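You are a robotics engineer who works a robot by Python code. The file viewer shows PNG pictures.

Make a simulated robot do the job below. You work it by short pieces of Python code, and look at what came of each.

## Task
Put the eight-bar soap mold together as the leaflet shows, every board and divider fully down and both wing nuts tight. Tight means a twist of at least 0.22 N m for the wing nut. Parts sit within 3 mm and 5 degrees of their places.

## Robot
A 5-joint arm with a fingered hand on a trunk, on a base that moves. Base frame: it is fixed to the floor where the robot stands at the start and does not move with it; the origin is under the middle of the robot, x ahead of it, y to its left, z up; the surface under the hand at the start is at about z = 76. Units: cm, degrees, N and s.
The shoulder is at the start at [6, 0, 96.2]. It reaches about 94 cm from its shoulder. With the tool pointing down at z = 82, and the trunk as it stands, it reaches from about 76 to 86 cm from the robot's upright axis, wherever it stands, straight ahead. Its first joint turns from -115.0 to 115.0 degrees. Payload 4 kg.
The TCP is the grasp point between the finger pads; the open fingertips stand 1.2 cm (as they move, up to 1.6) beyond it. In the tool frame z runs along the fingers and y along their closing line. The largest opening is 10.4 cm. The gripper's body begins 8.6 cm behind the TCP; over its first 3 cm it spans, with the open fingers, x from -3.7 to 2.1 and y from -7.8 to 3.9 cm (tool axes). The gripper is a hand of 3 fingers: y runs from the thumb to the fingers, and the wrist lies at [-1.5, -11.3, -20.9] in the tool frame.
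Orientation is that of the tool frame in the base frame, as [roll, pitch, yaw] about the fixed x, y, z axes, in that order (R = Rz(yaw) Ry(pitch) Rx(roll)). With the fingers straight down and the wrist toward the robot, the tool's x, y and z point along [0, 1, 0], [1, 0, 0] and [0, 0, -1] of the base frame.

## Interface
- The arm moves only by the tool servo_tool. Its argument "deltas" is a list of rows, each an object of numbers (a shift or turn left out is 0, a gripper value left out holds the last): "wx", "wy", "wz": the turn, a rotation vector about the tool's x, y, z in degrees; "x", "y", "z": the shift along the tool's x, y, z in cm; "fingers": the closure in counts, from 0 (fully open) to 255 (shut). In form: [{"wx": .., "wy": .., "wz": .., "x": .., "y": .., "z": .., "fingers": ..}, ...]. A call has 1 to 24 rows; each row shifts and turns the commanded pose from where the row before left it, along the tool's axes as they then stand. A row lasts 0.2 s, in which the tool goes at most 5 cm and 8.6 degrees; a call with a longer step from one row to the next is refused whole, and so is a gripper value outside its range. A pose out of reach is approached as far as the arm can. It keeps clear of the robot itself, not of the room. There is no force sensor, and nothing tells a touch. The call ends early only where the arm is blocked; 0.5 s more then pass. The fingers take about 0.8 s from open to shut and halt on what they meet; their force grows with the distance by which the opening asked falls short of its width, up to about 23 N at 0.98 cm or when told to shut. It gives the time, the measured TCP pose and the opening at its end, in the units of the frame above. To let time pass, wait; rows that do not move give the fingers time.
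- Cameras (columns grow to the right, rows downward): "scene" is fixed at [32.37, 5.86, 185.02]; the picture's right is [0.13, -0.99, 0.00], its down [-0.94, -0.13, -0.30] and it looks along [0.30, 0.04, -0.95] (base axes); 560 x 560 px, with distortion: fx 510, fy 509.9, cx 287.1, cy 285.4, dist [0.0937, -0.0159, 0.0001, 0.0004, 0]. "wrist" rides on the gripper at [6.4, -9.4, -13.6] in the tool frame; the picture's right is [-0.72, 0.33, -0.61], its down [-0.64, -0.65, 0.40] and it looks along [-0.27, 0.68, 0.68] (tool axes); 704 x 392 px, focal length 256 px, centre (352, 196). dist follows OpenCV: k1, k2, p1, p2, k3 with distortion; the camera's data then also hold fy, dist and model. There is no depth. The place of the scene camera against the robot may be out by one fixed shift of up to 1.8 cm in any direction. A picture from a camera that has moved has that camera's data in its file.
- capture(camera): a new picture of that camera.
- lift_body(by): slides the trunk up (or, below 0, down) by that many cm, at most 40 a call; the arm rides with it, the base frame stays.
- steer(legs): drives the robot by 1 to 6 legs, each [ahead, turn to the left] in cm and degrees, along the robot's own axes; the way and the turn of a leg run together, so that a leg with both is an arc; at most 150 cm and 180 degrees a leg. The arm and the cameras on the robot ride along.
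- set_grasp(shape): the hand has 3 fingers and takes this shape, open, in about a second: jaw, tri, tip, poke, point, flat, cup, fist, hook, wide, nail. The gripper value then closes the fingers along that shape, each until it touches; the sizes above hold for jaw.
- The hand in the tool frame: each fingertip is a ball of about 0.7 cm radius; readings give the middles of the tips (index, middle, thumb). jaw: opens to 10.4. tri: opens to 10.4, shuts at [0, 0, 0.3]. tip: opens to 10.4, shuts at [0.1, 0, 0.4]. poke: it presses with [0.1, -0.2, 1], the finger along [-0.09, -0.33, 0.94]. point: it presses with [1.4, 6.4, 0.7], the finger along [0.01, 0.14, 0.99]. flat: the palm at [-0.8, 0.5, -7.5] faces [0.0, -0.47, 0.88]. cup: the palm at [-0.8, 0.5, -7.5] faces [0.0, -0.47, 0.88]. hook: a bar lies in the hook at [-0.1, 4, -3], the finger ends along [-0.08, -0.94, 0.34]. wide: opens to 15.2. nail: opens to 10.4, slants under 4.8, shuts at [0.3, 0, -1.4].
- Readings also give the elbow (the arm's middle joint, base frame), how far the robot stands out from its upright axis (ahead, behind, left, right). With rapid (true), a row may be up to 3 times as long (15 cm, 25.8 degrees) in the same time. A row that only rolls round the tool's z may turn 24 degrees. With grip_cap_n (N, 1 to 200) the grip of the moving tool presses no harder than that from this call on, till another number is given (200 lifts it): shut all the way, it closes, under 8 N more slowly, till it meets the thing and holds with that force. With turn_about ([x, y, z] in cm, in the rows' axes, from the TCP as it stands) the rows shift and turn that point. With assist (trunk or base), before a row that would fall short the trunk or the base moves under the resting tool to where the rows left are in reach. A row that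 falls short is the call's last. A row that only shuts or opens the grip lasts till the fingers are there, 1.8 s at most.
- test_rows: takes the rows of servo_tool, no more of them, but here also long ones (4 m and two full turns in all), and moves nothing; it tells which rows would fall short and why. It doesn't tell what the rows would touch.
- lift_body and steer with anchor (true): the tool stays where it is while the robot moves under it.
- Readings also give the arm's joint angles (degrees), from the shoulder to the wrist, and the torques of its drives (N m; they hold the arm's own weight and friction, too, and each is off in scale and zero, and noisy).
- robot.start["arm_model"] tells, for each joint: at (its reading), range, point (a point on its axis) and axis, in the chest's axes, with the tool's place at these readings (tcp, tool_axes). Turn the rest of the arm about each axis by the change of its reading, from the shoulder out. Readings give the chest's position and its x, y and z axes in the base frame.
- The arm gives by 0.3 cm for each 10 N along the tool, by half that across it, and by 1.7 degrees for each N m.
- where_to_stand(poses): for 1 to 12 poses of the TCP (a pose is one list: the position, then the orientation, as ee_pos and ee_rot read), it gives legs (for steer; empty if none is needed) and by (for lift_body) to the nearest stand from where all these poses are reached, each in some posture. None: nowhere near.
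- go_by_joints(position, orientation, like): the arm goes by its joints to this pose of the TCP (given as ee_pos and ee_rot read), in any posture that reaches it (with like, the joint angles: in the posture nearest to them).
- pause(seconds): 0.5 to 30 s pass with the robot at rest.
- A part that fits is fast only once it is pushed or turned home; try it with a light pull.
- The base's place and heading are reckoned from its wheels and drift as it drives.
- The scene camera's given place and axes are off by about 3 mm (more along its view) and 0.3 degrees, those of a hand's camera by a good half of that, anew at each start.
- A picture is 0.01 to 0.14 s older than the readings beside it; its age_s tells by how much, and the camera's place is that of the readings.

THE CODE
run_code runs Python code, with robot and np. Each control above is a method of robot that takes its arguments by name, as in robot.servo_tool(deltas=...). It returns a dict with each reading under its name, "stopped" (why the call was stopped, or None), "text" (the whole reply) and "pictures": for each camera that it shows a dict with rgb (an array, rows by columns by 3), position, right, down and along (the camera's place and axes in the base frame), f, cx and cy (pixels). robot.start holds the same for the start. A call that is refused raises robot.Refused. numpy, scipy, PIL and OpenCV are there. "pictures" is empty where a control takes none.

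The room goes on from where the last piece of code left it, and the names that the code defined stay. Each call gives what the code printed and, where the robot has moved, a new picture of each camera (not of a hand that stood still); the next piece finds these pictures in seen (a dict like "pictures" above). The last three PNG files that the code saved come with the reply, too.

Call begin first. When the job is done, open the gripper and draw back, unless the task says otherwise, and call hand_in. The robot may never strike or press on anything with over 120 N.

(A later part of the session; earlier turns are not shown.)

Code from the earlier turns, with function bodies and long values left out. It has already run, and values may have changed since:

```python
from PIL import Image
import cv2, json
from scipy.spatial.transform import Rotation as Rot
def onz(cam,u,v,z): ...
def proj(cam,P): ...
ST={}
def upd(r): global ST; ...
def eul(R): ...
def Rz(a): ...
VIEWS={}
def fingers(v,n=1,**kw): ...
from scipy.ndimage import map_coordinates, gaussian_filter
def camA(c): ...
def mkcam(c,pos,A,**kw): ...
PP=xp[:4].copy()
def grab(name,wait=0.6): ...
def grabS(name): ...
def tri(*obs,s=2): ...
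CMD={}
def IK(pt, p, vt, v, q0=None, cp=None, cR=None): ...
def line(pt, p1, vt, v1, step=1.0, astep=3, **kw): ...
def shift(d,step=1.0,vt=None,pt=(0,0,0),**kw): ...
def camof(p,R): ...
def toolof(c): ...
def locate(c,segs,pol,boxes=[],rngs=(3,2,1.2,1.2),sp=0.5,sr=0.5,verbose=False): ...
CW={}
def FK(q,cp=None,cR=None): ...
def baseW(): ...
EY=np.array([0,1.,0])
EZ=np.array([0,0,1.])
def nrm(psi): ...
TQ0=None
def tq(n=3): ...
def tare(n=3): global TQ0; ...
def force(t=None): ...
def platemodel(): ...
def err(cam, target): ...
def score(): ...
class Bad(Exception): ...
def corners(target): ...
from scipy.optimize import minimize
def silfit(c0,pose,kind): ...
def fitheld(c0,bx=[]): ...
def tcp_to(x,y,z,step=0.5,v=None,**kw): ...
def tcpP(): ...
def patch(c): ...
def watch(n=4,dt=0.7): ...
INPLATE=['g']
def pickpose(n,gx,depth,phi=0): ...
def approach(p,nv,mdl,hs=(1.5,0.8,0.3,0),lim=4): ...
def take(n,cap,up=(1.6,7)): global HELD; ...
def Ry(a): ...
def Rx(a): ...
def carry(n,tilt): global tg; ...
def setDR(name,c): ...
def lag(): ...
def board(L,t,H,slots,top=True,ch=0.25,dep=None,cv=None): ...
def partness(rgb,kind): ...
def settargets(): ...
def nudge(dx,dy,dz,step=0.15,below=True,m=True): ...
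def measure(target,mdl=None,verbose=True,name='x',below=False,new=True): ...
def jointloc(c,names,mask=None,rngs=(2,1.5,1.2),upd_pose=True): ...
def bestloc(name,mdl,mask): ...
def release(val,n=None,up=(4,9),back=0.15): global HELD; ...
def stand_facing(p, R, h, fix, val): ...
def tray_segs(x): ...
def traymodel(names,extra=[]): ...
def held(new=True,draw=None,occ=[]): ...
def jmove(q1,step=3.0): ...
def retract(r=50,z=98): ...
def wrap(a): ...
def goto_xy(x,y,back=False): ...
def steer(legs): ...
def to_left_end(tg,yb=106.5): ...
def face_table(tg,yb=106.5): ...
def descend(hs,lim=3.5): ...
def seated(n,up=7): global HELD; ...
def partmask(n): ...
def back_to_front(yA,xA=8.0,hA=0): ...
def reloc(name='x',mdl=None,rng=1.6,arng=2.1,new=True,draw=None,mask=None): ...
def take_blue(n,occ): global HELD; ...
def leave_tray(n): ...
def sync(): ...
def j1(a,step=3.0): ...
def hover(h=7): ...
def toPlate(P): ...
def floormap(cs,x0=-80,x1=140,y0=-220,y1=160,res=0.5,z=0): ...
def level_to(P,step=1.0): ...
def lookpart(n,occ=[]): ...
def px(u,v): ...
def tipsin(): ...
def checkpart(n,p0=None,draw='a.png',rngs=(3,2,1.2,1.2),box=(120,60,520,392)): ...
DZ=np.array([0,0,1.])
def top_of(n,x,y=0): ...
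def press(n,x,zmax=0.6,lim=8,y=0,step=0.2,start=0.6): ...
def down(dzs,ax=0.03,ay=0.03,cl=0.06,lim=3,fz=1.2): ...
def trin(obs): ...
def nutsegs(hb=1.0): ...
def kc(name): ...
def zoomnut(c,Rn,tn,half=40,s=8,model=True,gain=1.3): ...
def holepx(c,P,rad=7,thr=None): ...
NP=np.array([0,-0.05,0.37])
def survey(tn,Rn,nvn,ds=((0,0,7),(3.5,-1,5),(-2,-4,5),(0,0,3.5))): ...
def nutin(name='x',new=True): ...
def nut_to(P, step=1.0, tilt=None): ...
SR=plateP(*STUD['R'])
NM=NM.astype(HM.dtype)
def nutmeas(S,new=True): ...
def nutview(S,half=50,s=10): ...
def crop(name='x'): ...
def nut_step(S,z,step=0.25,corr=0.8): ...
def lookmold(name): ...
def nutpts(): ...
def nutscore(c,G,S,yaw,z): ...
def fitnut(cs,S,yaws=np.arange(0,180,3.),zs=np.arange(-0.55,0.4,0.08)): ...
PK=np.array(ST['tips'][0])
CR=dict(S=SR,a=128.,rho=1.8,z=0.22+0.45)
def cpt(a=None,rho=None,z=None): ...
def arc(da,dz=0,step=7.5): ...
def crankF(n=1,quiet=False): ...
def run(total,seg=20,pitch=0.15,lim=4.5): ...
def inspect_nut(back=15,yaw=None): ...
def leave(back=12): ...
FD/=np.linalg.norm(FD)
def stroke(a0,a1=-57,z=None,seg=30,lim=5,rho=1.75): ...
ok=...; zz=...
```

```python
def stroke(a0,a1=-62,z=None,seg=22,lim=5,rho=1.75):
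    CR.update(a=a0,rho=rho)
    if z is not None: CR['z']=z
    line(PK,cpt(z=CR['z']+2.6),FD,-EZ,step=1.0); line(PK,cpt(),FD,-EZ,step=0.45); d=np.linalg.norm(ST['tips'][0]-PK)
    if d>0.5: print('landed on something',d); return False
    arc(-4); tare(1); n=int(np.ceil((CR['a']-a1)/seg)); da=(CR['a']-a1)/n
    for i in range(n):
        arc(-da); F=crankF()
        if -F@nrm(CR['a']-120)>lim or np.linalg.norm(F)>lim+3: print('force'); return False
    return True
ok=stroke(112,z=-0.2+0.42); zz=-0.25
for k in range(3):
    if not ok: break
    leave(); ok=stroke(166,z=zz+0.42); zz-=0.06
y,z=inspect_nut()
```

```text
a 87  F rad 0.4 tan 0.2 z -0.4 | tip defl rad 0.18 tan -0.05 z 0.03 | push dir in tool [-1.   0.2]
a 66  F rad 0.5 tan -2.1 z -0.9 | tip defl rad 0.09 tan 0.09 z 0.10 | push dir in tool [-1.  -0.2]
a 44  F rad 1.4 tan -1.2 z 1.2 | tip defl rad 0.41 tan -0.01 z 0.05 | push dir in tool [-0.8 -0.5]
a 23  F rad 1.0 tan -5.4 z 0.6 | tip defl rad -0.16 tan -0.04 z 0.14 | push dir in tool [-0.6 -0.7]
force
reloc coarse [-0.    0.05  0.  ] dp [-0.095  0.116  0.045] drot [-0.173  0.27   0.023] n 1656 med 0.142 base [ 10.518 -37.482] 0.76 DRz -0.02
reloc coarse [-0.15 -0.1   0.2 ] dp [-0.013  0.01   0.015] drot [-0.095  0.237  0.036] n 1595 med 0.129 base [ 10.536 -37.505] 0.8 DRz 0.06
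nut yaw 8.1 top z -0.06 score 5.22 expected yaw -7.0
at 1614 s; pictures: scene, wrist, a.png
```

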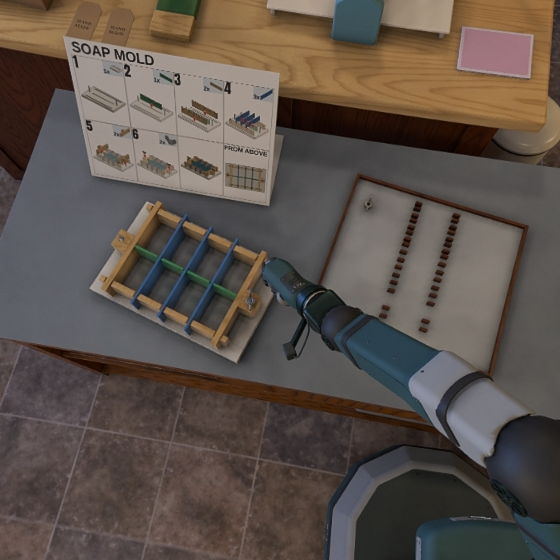

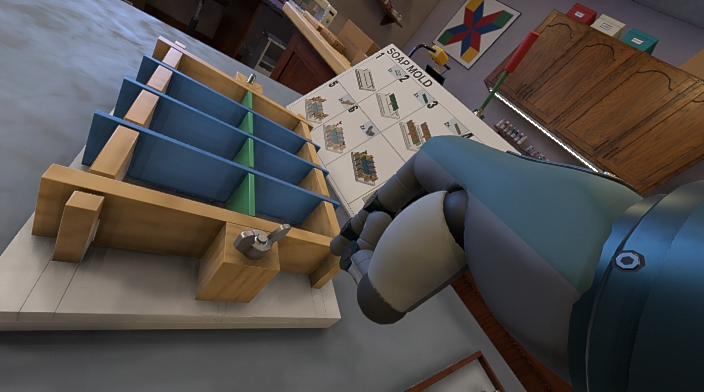

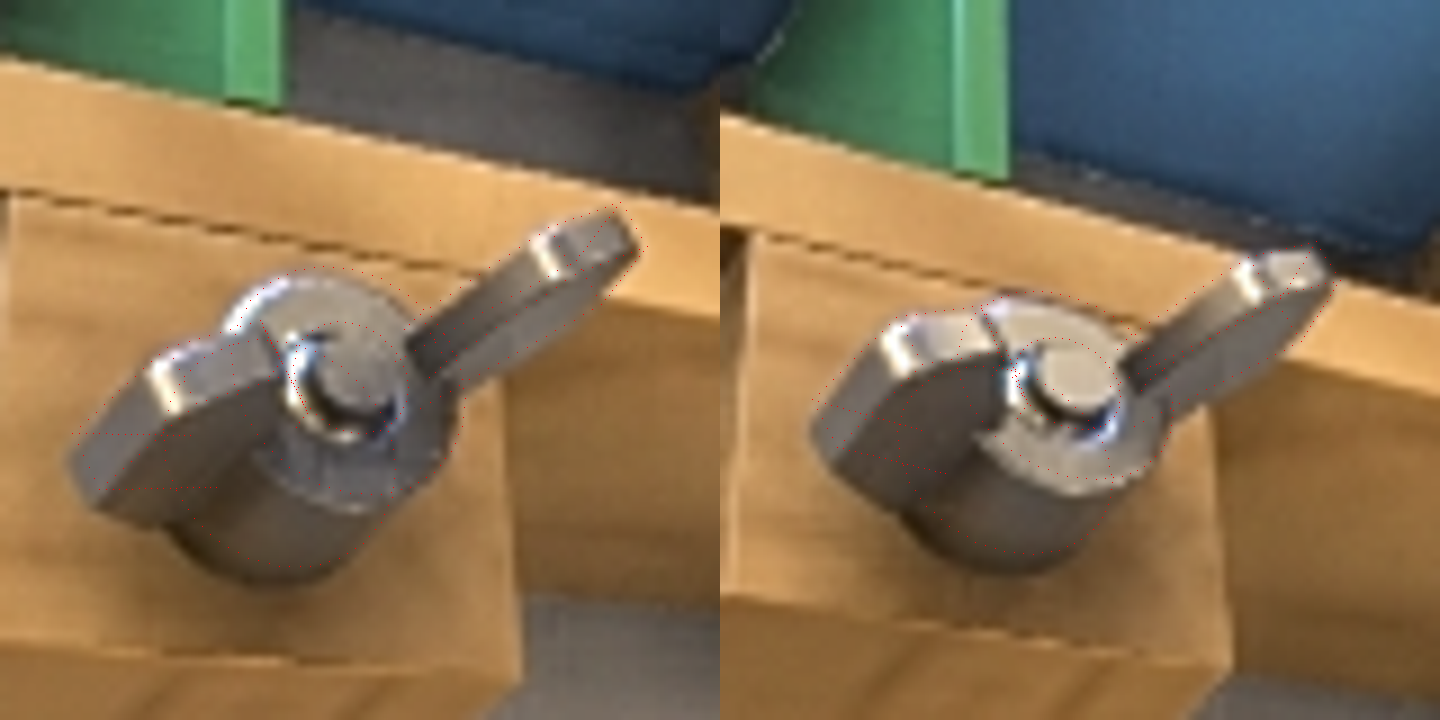

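```python
def fdir(lean):
    # tool-frame direction to hold vertical: finger axis leaned sideways (about tool y) by lean
    return Rot.from_euler('y',lean,degrees=True).apply(np.array([-0.08,-0.35,0.93])/np.linalg.norm([-0.08,-0.35,0.93]))
for lean in (-15,0,15):
    q=IK(PK,cpt(a=38,z=0.2),fdir(lean),-EZ,CMD['q']); p,R=FK(q); print(lean,q,'psi',np.degrees(np.arctan2(R[1,1],R[0,1])))
def wingnow(S,y0,z):
    grab('x',0.5); c=kc('x'); c=locate(dict(c,mask=NM),*platemodel(),rngs=(6,4,3,2,1.2,1.2),sp=0.4,sr=0.6); c.pop('mask',None)
    f=c['rgb'].astype(float); G=([gaussian_filter(f[...,k],0.6,order=(0,1)) for k in range(3)],[gaussian_filter(f[...,k],0.6,order=(1,0)) for k in range(3)])
    ys=y0+np.arange(-25,8,0.5); y=ys[np.argmax([nutscore(c,G,S,y,z) for y in ys])]; return y,c
def twist(F,wing,c):
    p,R=toolof(c); tip=p+R@ST['tips'][0]-CR['S']; e=nrm(wing); n=nrm(wing-90); rc=tip@e
    return -(F@n)*rc/100,rc,-(tip@n),tip[2],-(F@n),F@e
```

```text
-15 [-48.201  48.346   0.     95.854   0.    -24.736  21.486] psi 30.788592923493336
0 [-48.945  47.78    0.     93.498   0.    -19.011   5.443] psi 45.09631229109243
15 [-49.846  47.669   0.     93.316   0.    -19.312 -11.108] psi 60.09610414527992
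at 1614 s; pictures: none, as the robot has not moved
```

```python
FD=fdir(15); ZN=-0.22; CR.update(a=62,rho=1.85,z=ZN+0.42); wing=8.
line(PK,cpt(z=3.2),FD,-EZ,step=1.0); c=lookmold('x'); line(PK,cpt(z=2),FD,-EZ,step=0.6); line(PK,cpt(),FD,-EZ,step=0.45); arc(-6); arc(-5); tare(2)
ims=[]; TL=[]
def pushstep(da):
    global wing
    arc(-da); F=force(tq(1)); wing,c=wingnow(CR['S'],wing,ZN); t=twist(F,wing,c); p,R=toolof(c); pk_,_=FK(CMD['q'])
    print('a %.0f wing %.1f twist %.3f rc %.2f off %.2f z %.2f Fn %.1f Fr %.1f Fz %.1f'%((CR['a'],wing)+t+(F[2],)),'tip',(ST['tips'][0]-PK).round(2),'tool-cmd',(p-pk_).round(2),'J7 %.2f'%(ST['tq'][6]-TQ0[6]))
    ims.append(zoomnut(c,Rz(wing),CR['S']+[0,0,ZN],half=40,s=6)[0]); TL.append((wing,)+t); return t[0],F
def sheet():
    l=ims[-6:]
    while len(l)<6: l=l+[l[-1]*0]
    Image.fromarray(np.vstack([np.hstack(l[:3]),np.hstack(l[3:])])).save('a.png')
for i in range(14):
    t,F=pushstep(5)
    if np.linalg.norm(F)>9: break
sheet()
```

```text
reloc coarse [ 0.15 -0.05 -0.2 ] dp [ 0.039  0.012 -0.032] drot [-0.228  0.279 -0.047] n 1402 med 0.132 base [ 10.529 -37.452] 0.75 DRz 0.06
a 46 wing 7.5 twist -0.012 rc 1.39 off 1.19 z 0.21 Fn -0.9 Fr -0.9 Fz 1.0 tip [0.11 0.08 0.03] tool-cmd [-0.02 -0.1   0.03] J7 -0.01
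a 41 wing 7.5 twist 0.003 rc 1.48 off 1.06 z 0.25 Fn 0.2 Fr 0.3 Fz -0.3 tip [0.11 0.08 0.03] tool-cmd [-0.02 -0.1   0.06] J7 0.00
a 36 wing 7.5 twist -0.003 rc 1.60 off 0.90 z 0.20 Fn -0.2 Fr -0.2 Fz 0.2 tip [0.11 0.08 0.03] tool-cmd [ 0.01 -0.12  0.02] J7 0.01
a 31 wing 8.0 twist -0.003 rc 1.60 off 0.81 z 0.18 Fn -0.2 Fr -0.2 Fz 0.3 tip [0.11 0.08 0.03] tool-cmd [-0.07 -0.06  0.  ] J7 -0.01
a 26 wing 8.5 twist 0.022 rc 1.86 off 0.61 z 0.32 Fn 1.2 Fr 0.5 Fz -0.9 tip [-0.01  0.2  -0.02] tool-cmd [-0.01 -0.08  0.03] J7 -0.02
a 21 wing 8.5 twist 0.034 rc 1.85 off 0.50 z 0.24 Fn 1.9 Fr -0.6 Fz 0.3 tip [0.01 0.17 0.02] tool-cmd [-0.05 -0.04 -0.  ] J7 -0.06
a 16 wing 6.0 twist 0.077 rc 1.88 off 0.51 z 0.25 Fn 4.1 Fr -1.5 Fz 1.0 tip [0.01 0.17 0.02] tool-cmd [-0.04  0.05  0.01] J7 -0.18
a 11 wing 3.5 twist 0.070 rc 1.86 off 0.47 z 0.24 Fn 3.8 Fr -1.8 Fz 1.5 tip [0.01 0.17 0.02] tool-cmd [-0.07  0.09 -0.  ] J7 -0.17
a 6 wing 1.0 twist 0.111 rc 1.97 off 0.32 z 0.25 Fn 5.6 Fr -1.5 Fz 0.9 tip [-0.07  0.05  0.01] tool-cmd [0.04 0.16 0.03] J7 -0.20
a 1 wing -1.0 twist 0.102 rc 1.83 off 0.35 z 0.23 Fn 5.5 Fr -1.1 Fz -0.5 tip [0.06 0.15 0.02] tool-cmd [-0.04  0.13  0.01] J7 -0.17
a -4 wing -12.0 twist 0.086 rc 1.80 off 0.51 z 0.27 Fn 4.8 Fr -2.9 Fz 0.8 tip [ 0.11  0.1  -0.1 ] tool-cmd [ 0.09  0.13 -0.03] J7 -0.16
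a -9 wing -20.5 twist 0.140 rc 1.81 off 0.45 z 0.30 Fn 7.7 Fr -0.9 Fz 1.5 tip [ 0.02 -0.1  -0.16] tool-cmd [ 0.14  0.17 -0.  ] J7 -0.19
a -14 wing -22.0 twist 0.169 rc 1.84 off 0.51 z 0.29 Fn 9.2 Fr -1.6 Fz 1.0 tip [ 0.04  0.03 -0.1 ] tool-cmd [ 0.15  0.21 -0.  ] J7 -0.23
at 1642 s; pictures: scene, wrist, a.png
```

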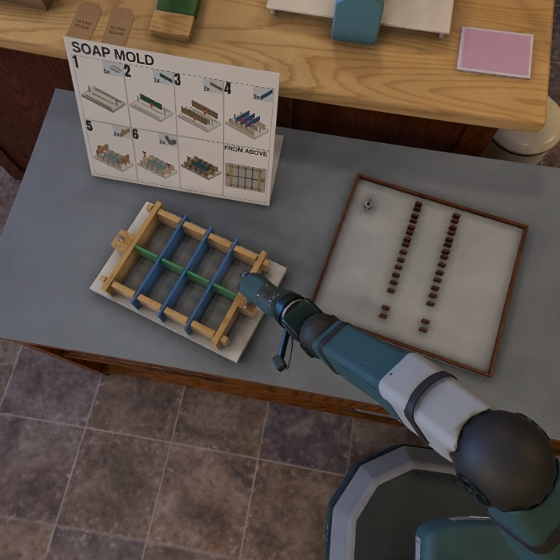

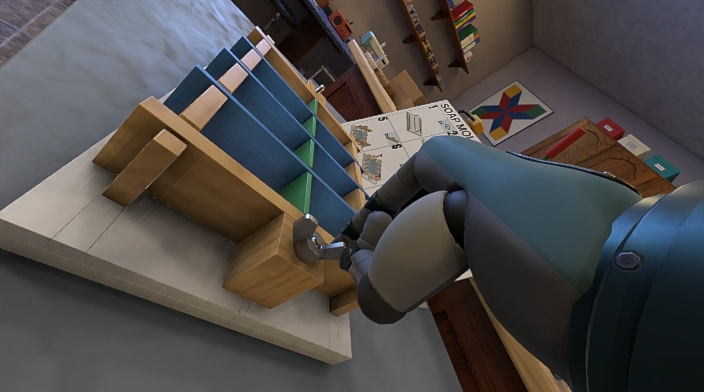

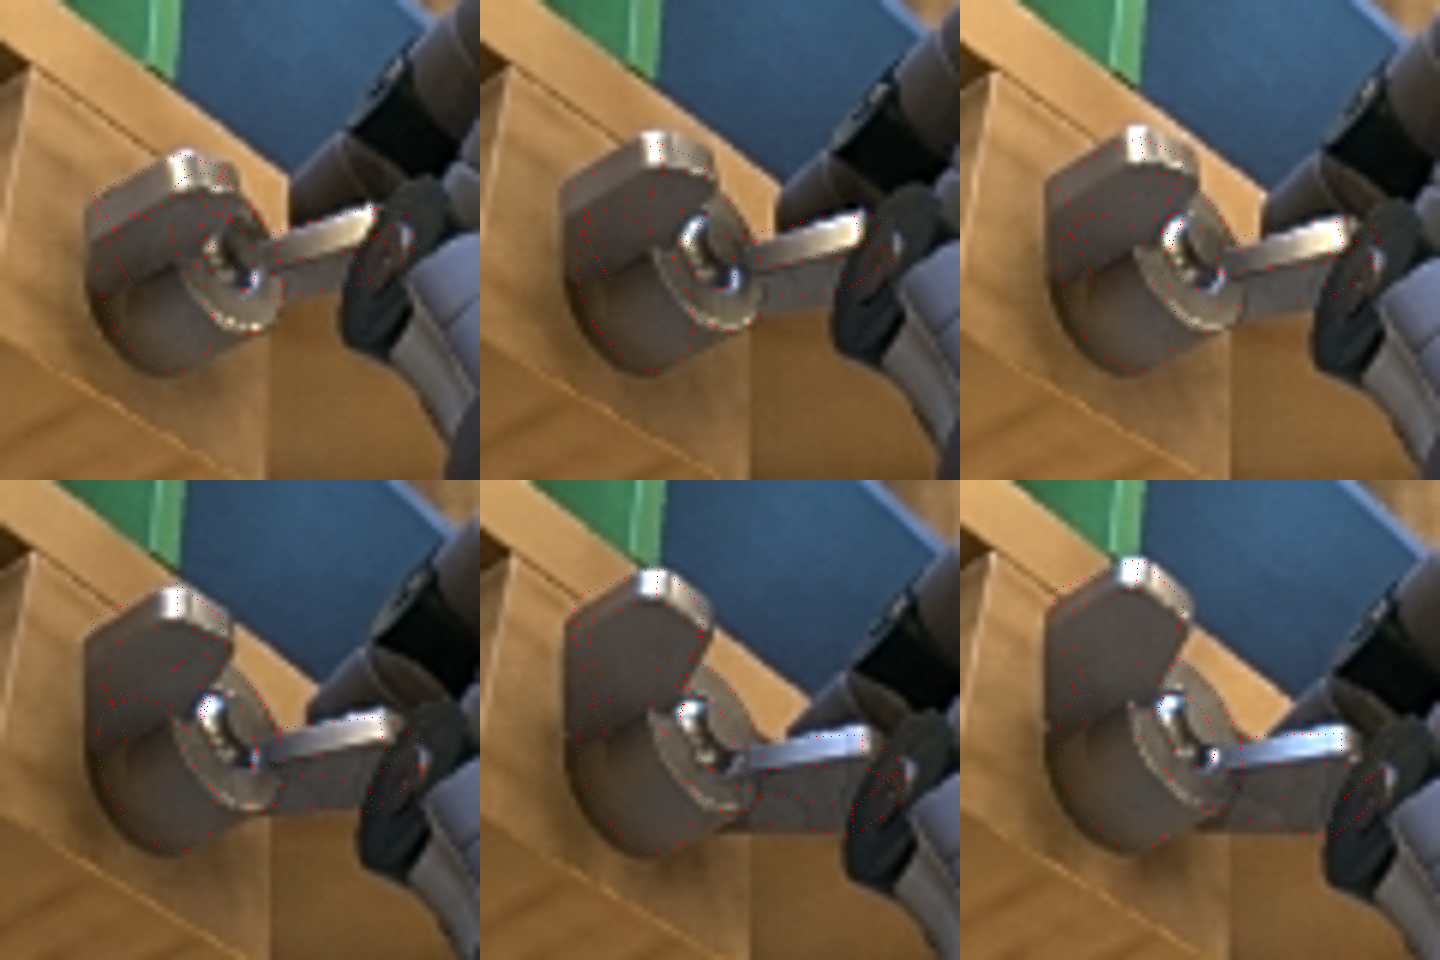

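```python
S0=grabS('S0') if False else robot.capture(camera='scene')['pictures']['scene']['rgb'].copy()
def platemoved(ref):
    a=cv2.cvtColor(ref,cv2.COLOR_RGB2GRAY).astype(np.float32); b=cv2.cvtColor(robot.capture(camera='scene')['pictures']['scene']['rgb'],cv2.COLOR_RGB2GRAY).astype(np.float32); out=[]
    for (x0,y0,x1,y1) in ((85,262,135,312),(195,322,245,372),(130,195,180,245)):
        W=np.eye(2,3,dtype=np.float32)
        try: cv2.findTransformECC(a[y0:y1,x0:x1],b[y0:y1,x0:x1],W,cv2.MOTION_TRANSLATION); out.append((W[:,2]*0.22).round(2))
        except Exception: out.append(None)
    return out
for i in range(14):
    CR['rho']=max(1.72,CR['rho']-0.03); t,F=pushstep(4); pm=platemoved(S0); print('     plate moved cm',pm)
    if t>0.30 or np.linalg.norm(F)>20 or (pm[1] is not None and np.linalg.norm(pm[1])>0.3): break
sheet()
```

```text
a -18 wing -24.5 twist 0.136 rc 1.81 off 0.45 z 0.25 Fn 7.5 Fr 0.3 Fz 0.9 tip [ 0.04  0.01 -0.06] tool-cmd [ 0.15  0.21 -0.  ] J7 -0.20
     plate moved cm [array([-0.,  0.], dtype=float32), array([0.01, 0.  ], dtype=float32), array([-0., -0.], dtype=float32)]
a -22 wing -26.5 twist 0.195 rc 1.83 off 0.66 z 0.30 Fn 10.6 Fr -1.8 Fz 0.2 tip [0.03 0.23 0.02] tool-cmd [0.18 0.24 0.04] J7 -0.20
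     plate moved cm [array([-0.01,  0.01], dtype=float32), array([0.01, 0.  ], dtype=float32), array([ 0., -0.], dtype=float32)]
a -26 wing -27.0 twist 0.159 rc 1.81 off 0.57 z 0.29 Fn 8.8 Fr -2.0 Fz 2.4 tip [0.03 0.23 0.02] tool-cmd [0.2  0.25 0.03] J7 -0.22
     plate moved cm [array([0.  , 0.01], dtype=float32), array([ 0., -0.], dtype=float32), array([ 0., -0.], dtype=float32)]
a -30 wing -30.0 twist 0.188 rc 1.76 off 0.55 z 0.29 Fn 10.7 Fr -0.9 Fz 1.5 tip [0.03 0.23 0.02] tool-cmd [0.2  0.26 0.03] J7 -0.17
     plate moved cm [array([-0.,  0.], dtype=float32), array([ 0., -0.], dtype=float32), array([ 0., -0.], dtype=float32)]
a -34 wing -31.0 twist 0.187 rc 1.71 off 0.49 z 0.34 Fn 11.0 Fr -0.7 Fz 1.7 tip [ 0.05  0.26 -0.03] tool-cmd [0.21 0.27 0.03] J7 -0.16
     plate moved cm [array([0., 0.], dtype=float32), array([0., 0.], dtype=float32), array([ 0.01, -0.  ], dtype=float32)]
a -38 wing -33.0 twist 0.161 rc 1.68 off 0.54 z 0.23 Fn 9.6 Fr -1.2 Fz 2.4 tip [0.07 0.33 0.12] tool-cmd [0.2  0.27 0.04] J7 -0.15
     plate moved cm [array([0.01, 0.  ], dtype=float32), array([-0.,  0.], dtype=float32), array([ 0.01, -0.  ], dtype=float32)]
a -42 wing -33.5 twist 0.200 rc 1.78 off 0.59 z 0.26 Fn 11.2 Fr -0.1 Fz 0.9 tip [0.02 0.47 0.17] tool-cmd [0.27 0.24 0.05] J7 -0.20
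     plate moved cm [array([0.01, 0.  ], dtype=float32), array([-0.,  0.], dtype=float32), array([0.01, 0.  ], dtype=float32)]
a -46 wing -32.0 twist 0.177 rc 1.77 off 0.44 z 0.31 Fn 10.0 Fr -0.6 Fz 1.3 tip [0.01 0.5  0.1 ] tool-cmd [0.27 0.25 0.03] J7 -0.15
     plate moved cm [array([0.01, 0.01], dtype=float32), array([0.01, 0.01], dtype=float32), array([ 0.01, -0.  ], dtype=float32)]
a -50 wing -34.0 twist 0.181 rc 1.72 off 0.45 z 0.31 Fn 10.5 Fr 0.4 Fz 1.4 tip [0.01 0.5  0.1 ] tool-cmd [0.31 0.3  0.02] J7 -0.10
     plate moved cm [array([0.01, 0.  ], dtype=float32), array([0.  , 0.01], dtype=float32), array([0.01, 0.  ], dtype=float32)]
a -54 wing -32.5 twist 0.195 rc 1.71 off 0.56 z 0.26 Fn 11.4 Fr 0.7 Fz 1.5 tip [0.03 0.74 0.23] tool-cmd [0.33 0.28 0.02] J7 -0.11
     plate moved cm [array([0.01, 0.01], dtype=float32), array([0.01, 0.01], dtype=float32), array([ 0.01, -0.  ], dtype=float32)]
a -58 wing -33.0 twist 0.182 rc 1.81 off 0.48 z 0.26 Fn 10.1 Fr -0.0 Fz 0.9 tip [-0.06  0.61  0.21] tool-cmd [0.46 0.37 0.03] J7 -0.12
     plate moved cm [array([0.15, 0.05], dtype=float32), array([0.1 , 0.15], dtype=float32), array([0.22, 0.08], dtype=float32)]
a -62 wing -33.0 twist 0.166 rc 1.79 off 0.47 z 0.26 Fn 9.2 Fr 0.3 Fz 2.0 tip [-0.06  0.61  0.21] tool-cmd [0.54 0.43 0.03] J7 -0.09
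     plate moved cm [array([0.17, 0.06], dtype=float32), array([0.11, 0.19], dtype=float32), array([0.25, 0.1 ], dtype=float32)]
a -66 wing -33.5 twist 0.179 rc 1.69 off 0.49 z 0.18 Fn 10.6 Fr 1.4 Fz 2.1 tip [0.02 0.62 0.26] tool-cmd [0.61 0.48 0.  ] J7 -0.06
     plate moved cm [array([0.21, 0.06], dtype=float32), array([0.14, 0.24], dtype=float32), array([0.32, 0.12], dtype=float32)]
a -70 wing -33.0 twist 0.155 rc 1.65 off 0.42 z 0.20 Fn 9.4 Fr 1.6 Fz 1.4 tip [0.05 0.55 0.23] tool-cmd [0.74 0.55 0.03] J7 -0.06
     plate moved cm [array([0.32, 0.09], dtype=float32), array([0.16, 0.36], dtype=float32), array([0.45, 0.16], dtype=float32)]
at 1663 s; pictures: scene, wrist, a.png
```

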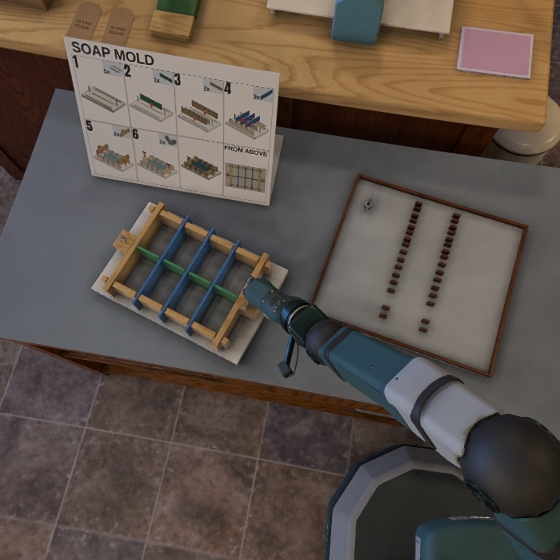

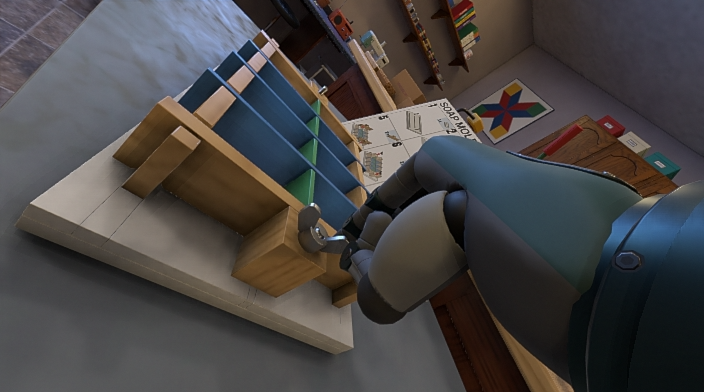

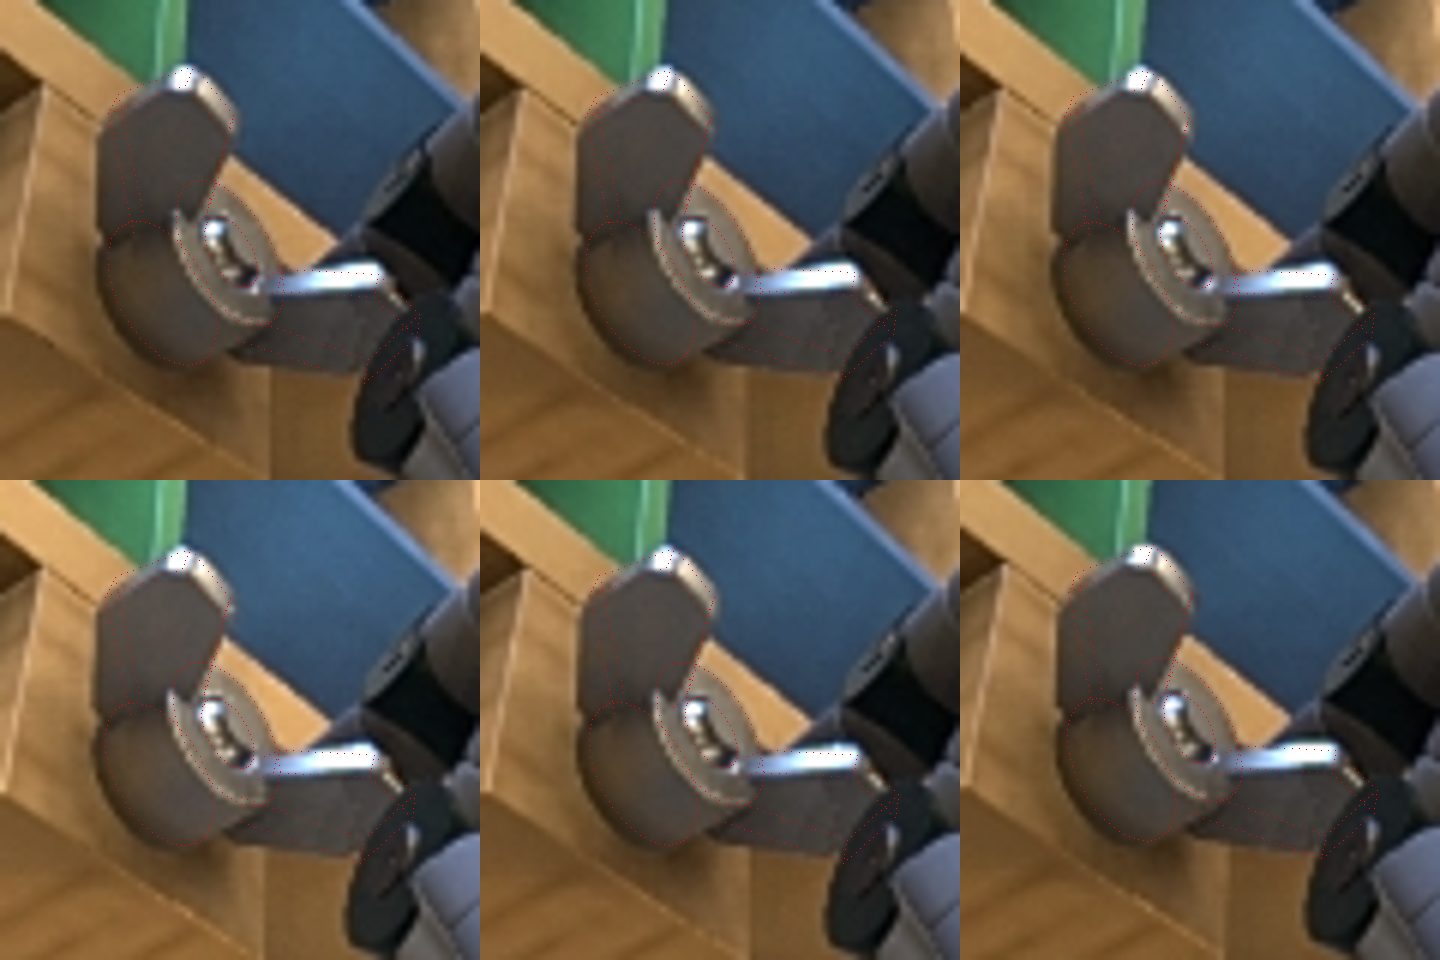

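```python
arc(45,step=5); print(force(tq(1)),ST['tips'][0]-PK); arc(20,step=5); line(PK,cpt(z=3.2),FD,-EZ,step=0.5)
FD=fdir(0); line(PK,CR['S']+[1,-4,4],FD,-EZ,step=1)
CWtab={k:v.copy() for k,v in CW.items()}   # the base's place in the table's frame, from before the slide
c=reloc(name='m0',mdl=platemodel(),rng=1.2,arng=1.4,mask=NM); cs=[jointloc(c,INPLATE,NM)]
line(PK,CR['S']+[0,-6,6],FD,-EZ,step=1); cs.append(lookmold('m1'))
y,z,sc=fitnut(cs,SR,yaws=np.arange(-50,-20,2.),zs=[-0.3,-0.25,-0.2]); print(y,z,sc)
Image.fromarray(np.hstack([zoomnut(c,Rz(y),SR+[0,0,z],half=40,s=9)[0] for c in cs])).save('a.png')
# where the mold now is in the table's frame
Rd=CWtab['R']@CW['R'].T; print('mold now',Rd@(PP[:3]-CW['p'])+CWtab['p'],PP[3]+eul(Rd)[2],'was',PP)
```

```text
[ 2.589  5.69  -0.451] [ 0.17 -0.32 -0.19]
reloc coarse [-0.2 -0.1 -0.9] dp [0.389 0.324 0.035] drot [0.054 0.14  0.695] n 1444 med 0.15 base [ 11.531 -37.731] 1.45 DRz -0.10
reloc coarse [-0.  -0.1  0. ] dp [-0.007 -0.001  0.04 ] drot [-0.091  0.152  0.077] n 1376 med 0.125 base [ 11.588 -37.797] 1.52 DRz 0.05
-30.912281368859112 -0.13472094327444217 5.1730250748455076
mold now [64.288 31.035 78.27 ] 70.13046740186188 was [64.419 31.408 78.346 70.902]
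at 1672 s; pictures: scene, wrist, a.png
```

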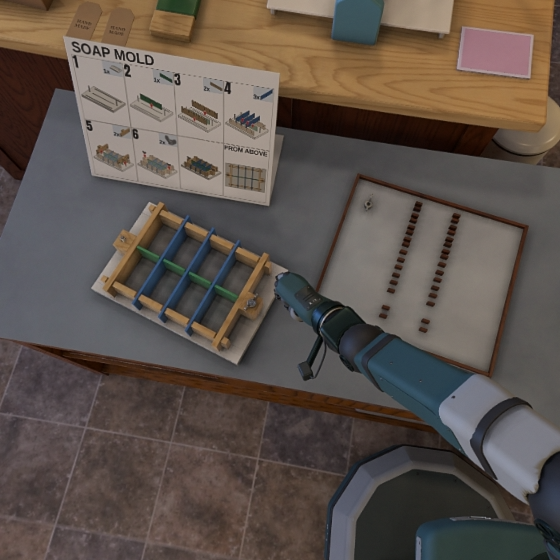

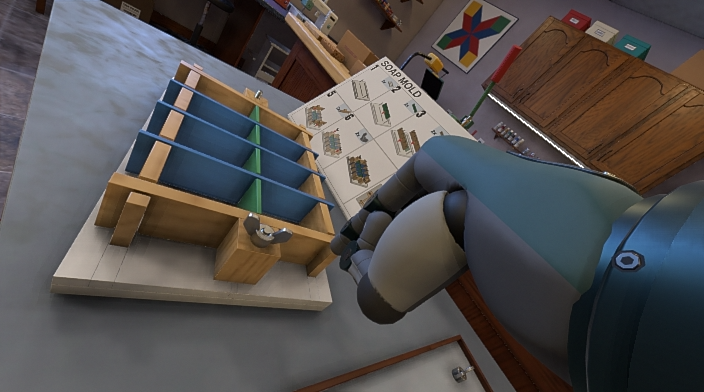

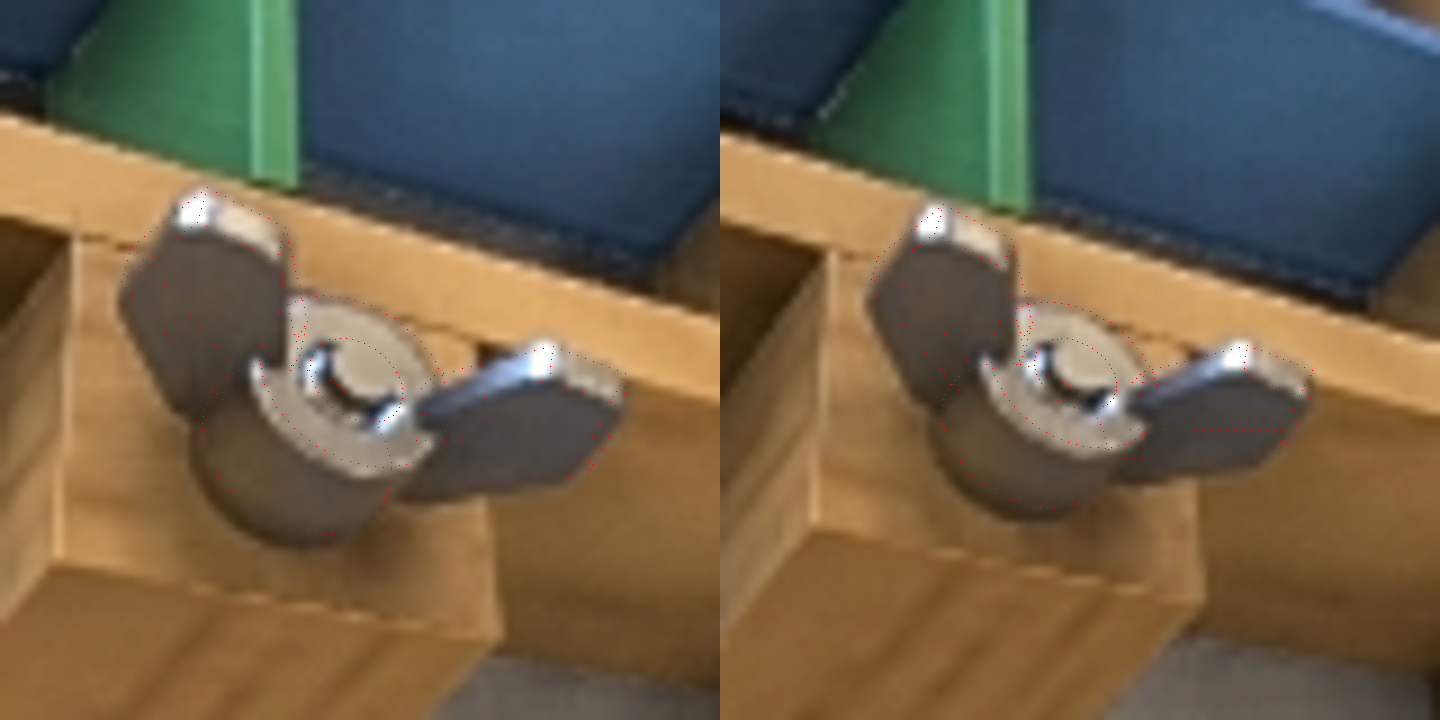

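```python
NUTS={'R':dict(yaw=-32.,z=-0.22)}
shift([0,0,6],vt=FD,step=1.2); p,R=FK(CMD['q']); line([0,0,0],p+[-3,-4,2],DZ,-EZ,step=1.2); retract()
upd(robot.set_grasp(shape='tip')); upd(robot.pause(seconds=0.8)); print(ST['tips'].tolist()); assert ST['tips'][2][1]<-4
fingers(118,2); b,h=baseW(); steer([[5.0-b[0],0]]); j1(45,4.2); steer([[0,88-baseW()[1]]]); b,h=baseW(); steer([[(5-b[1])/np.sin(np.radians(h)),0]])
steer([[0,-h]]); j1(-20,4.2); c=reloc(mdl=platemodel(),rng=2.4,arng=2.1,mask=NM,draw='a.png')
```

```text
[[0.18, 5.85, 0.2], [-0.93, -0.36, -4.66], [0.02, -5.88, 0.16]]
base [  5.002 -37.972] 1.52 odo says [  5.054 -37.773] t 1682.4
base [  5.002 -37.972] 88.0 odo says [  4.972 -37.991] t 1693.8
base [6.503 5.   ] 88.0 odo says [6.42  5.186] t 1696.5
base [6.503 5.   ] 0.0 odo says [6.514 5.04 ] t 1700.7
reloc coarse [-0.7   0.15  0.7 ] dp [ 0.64  -0.034 -0.136] drot [ 0.198 -0.098 -0.7  ] n 1548 med 0.181 base [6.92 5.61] -0.7 DRz -0.09
at 1707 s; pictures: scene, wrist, a.png
```

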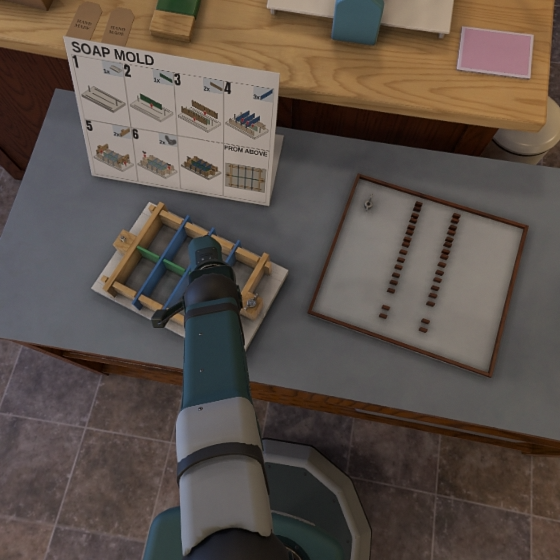

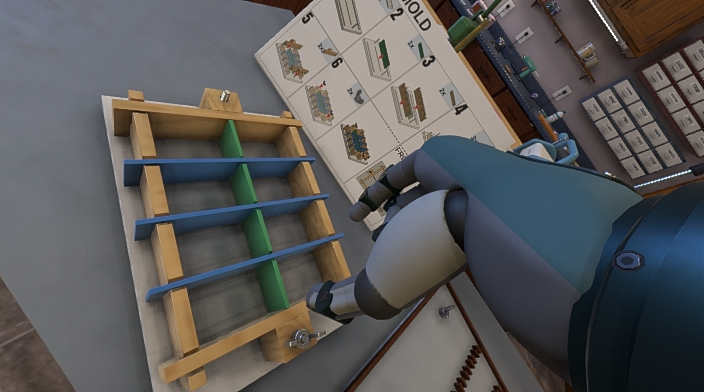

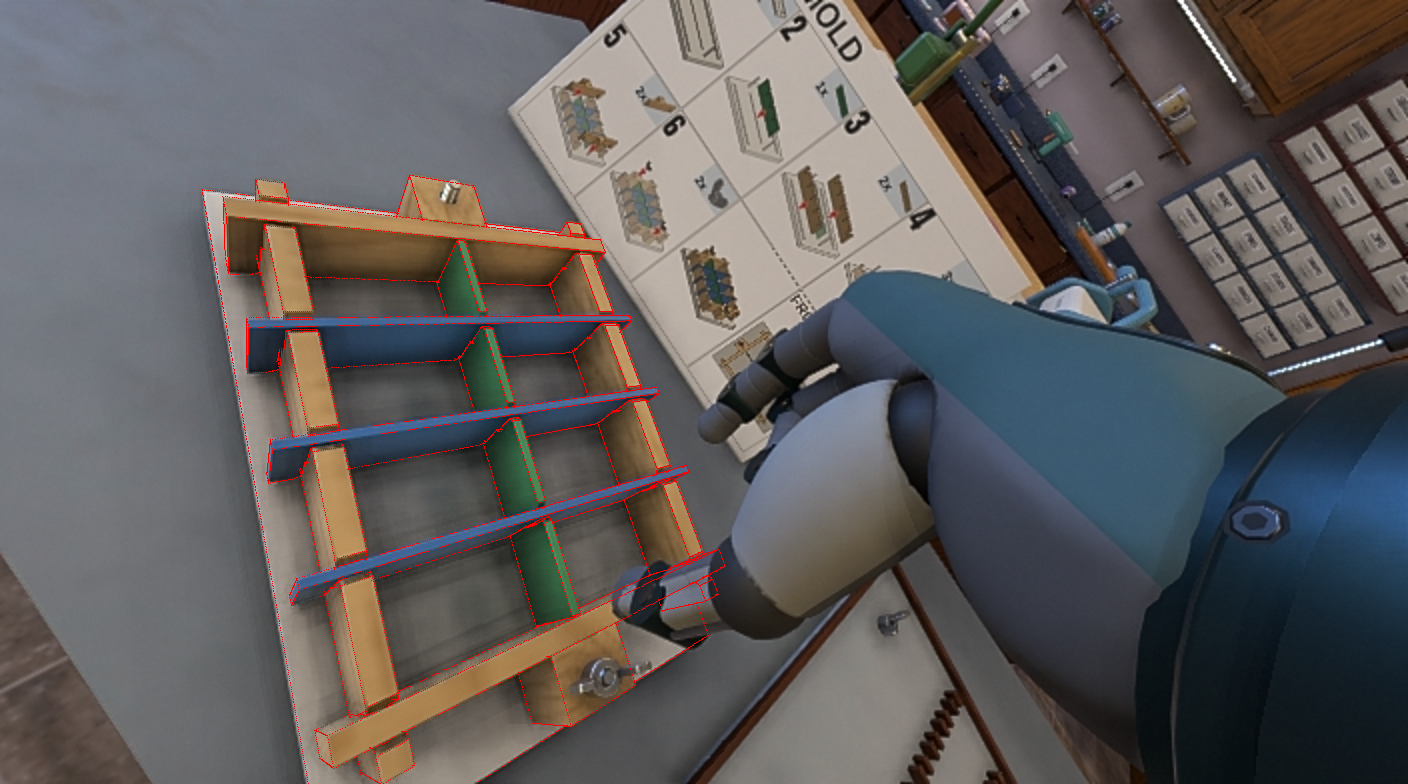

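```python
steer([[3,0]]); c=reloc(mdl=platemodel(),rng=0.6,arng=0.7,mask=NM); j1(8,4)
tn=np.array([88.38,-5.2,77.45]); Rn=Rz(-11.4); nvn=nrm(-11.4)
line(NP,tn+[0,0,8],EY,nvn,step=1.5); grab('x'); c=kc('x'); uv,ar=holepx(c,tn,rad=11); print(uv,proj(c,tn[None]),ar); tn=onz(c,*uv,77.45); print(tn)
tn=survey(tn,Rn,nvn)
```

```text
base [9.92  5.573] -0.7 odo says [9.842 5.406] t 1707.8
reloc coarse [-0.1  0.1  0. ] dp [ 0.009 -0.064  0.082] drot [ 0.257 -0.026 -0.097] n 1772 med 0.16 base [9.899 5.598] -0.8 DRz 0.01
[293.609 274.899] [[291.091 274.394]] 58.52777777777778
[88.427 -5.441 77.45 ]
[295.871 271.923] 61.638888888888886
[277.85  309.022] 29.38888888888889
[269.832 221.613] 73.47222222222223
[316.561 262.202] 74.61111111111111
hub top [88.193 -5.232 77.894] 0.11777832784731003
at 1723 s; pictures: scene, wrist, a.png
```

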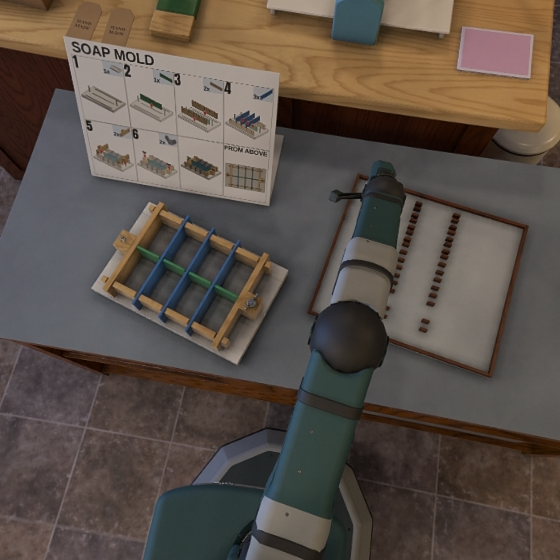

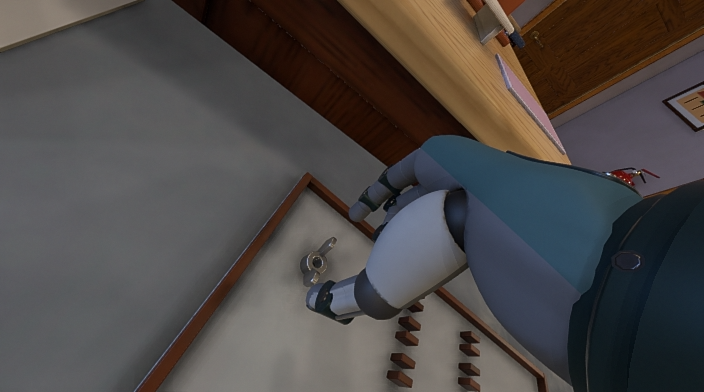

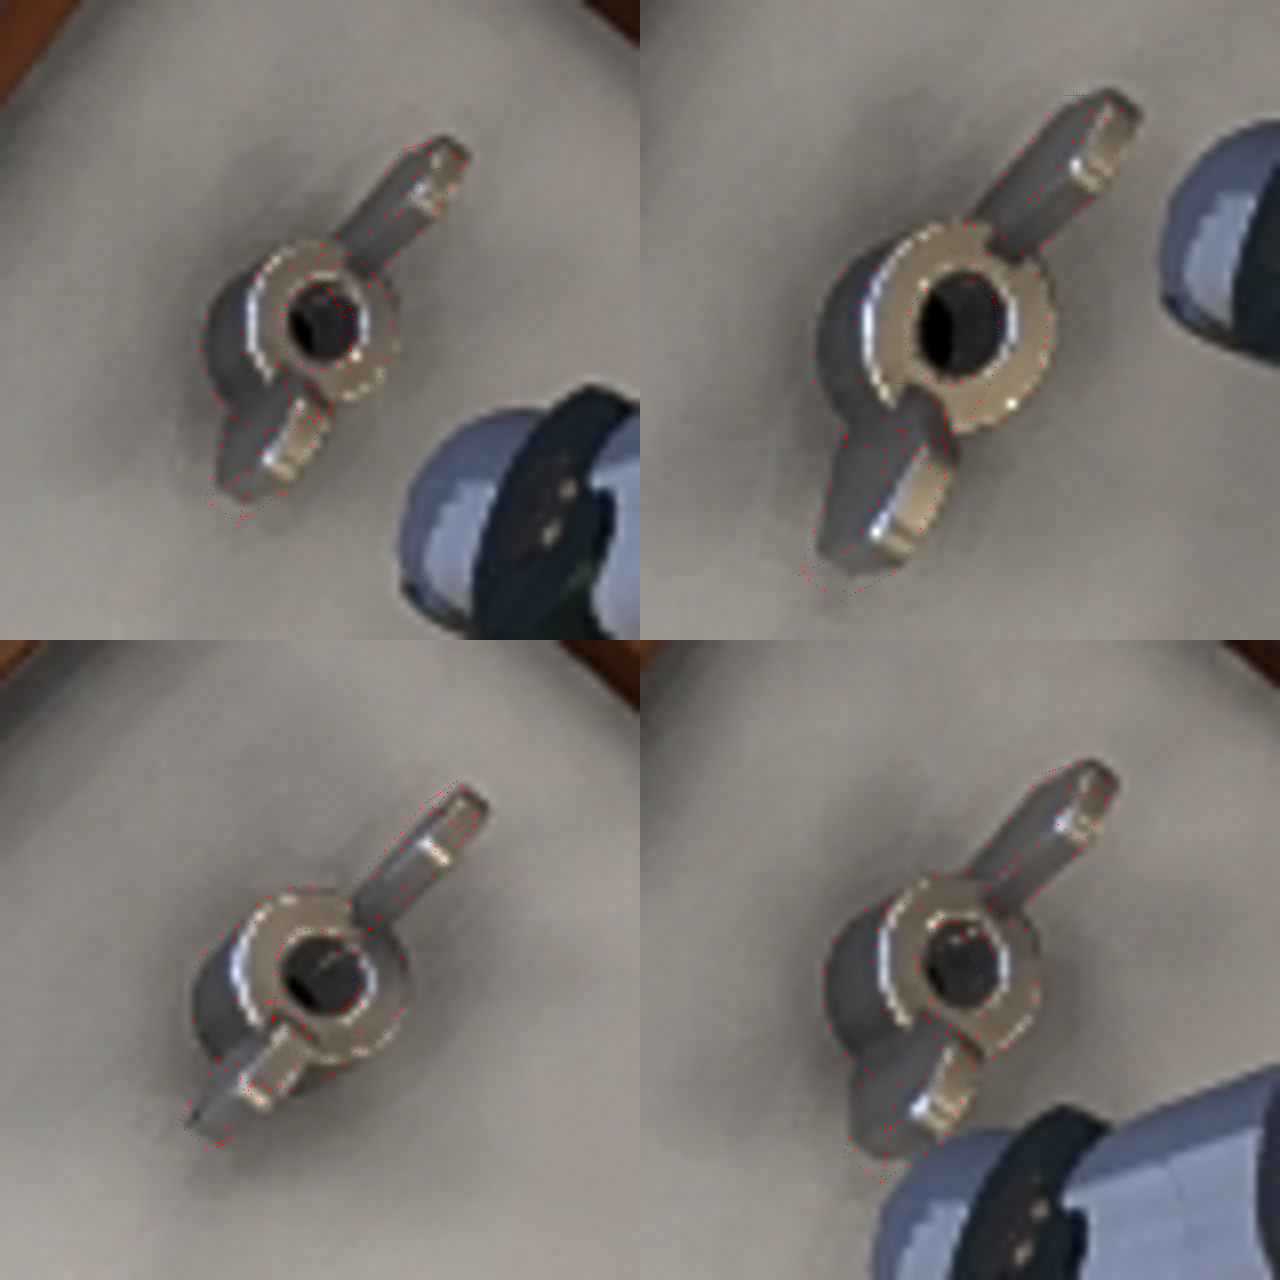

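```python
t0=np.array([88.427,-5.441,77.45]); cs=[]
for i,d in enumerate(((0,0,7),(3.5,-1,5),(-2,-4,5),(0,0,3.5))):
    g=camof(*FK(IK(NP,t0+d,EY,nvn,CMD['q']))); cs.append(mkcam(VIEWS['nv%d'%i],g['position'],camA(g)))
obs=[]
for c in cs:
    g=c['rgb'].astype(float).mean(2); uv,ar=holepx(c,t0,rad=7,thr=58); print(uv,ar); obs.append((c,*uv))
P,e=tri(*obs,s=1); print(P,e)
def grads(c):
    f=c['rgb'].astype(float); return ([gaussian_filter(f[...,k],0.6,order=(0,1)) for k in range(3)],[gaussian_filter(f[...,k],0.6,order=(1,0)) for k in range(3)])
Gs=[grads(c) for c in cs]; f=lambda x:-sum(nutscore(c,G,x[:3],x[3]*20,0) for c,G in zip(cs,Gs))
for P0 in (P,t0):
    x0=np.r_[P0,-11.4/20]; r=minimize(f,x0,method='Nelder-Mead',options=dict(initial_simplex=np.vstack([x0,x0+0.06*np.eye(4)]),xatol=0.003,fatol=1e-4)); print(r.x[:3],r.x[3]*20,r.fun)
ims=[zoomnut(c,Rz(r.x[3]*20),r.x[:3])[0] for c in cs]; Image.fromarray(np.vstack([np.hstack(ims[:2]),np.hstack(ims[2:])])).save('a.png')
```

```text
[292.648 272.143] 465.1111111111111
[277.974 306.071] 695.5833333333334
[272.67  219.524] 157.97222222222223
[309.029 265.182] 358.80555555555554
[88.531 -5.399 76.936] 0.42273366959329683
[88.317 -5.361 77.678] -11.278637637421244 -18.87596829543698
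[88.318 -5.361 77.678] -11.285251144468646 -18.875908067721113
at 1723 s; pictures: a.png
```

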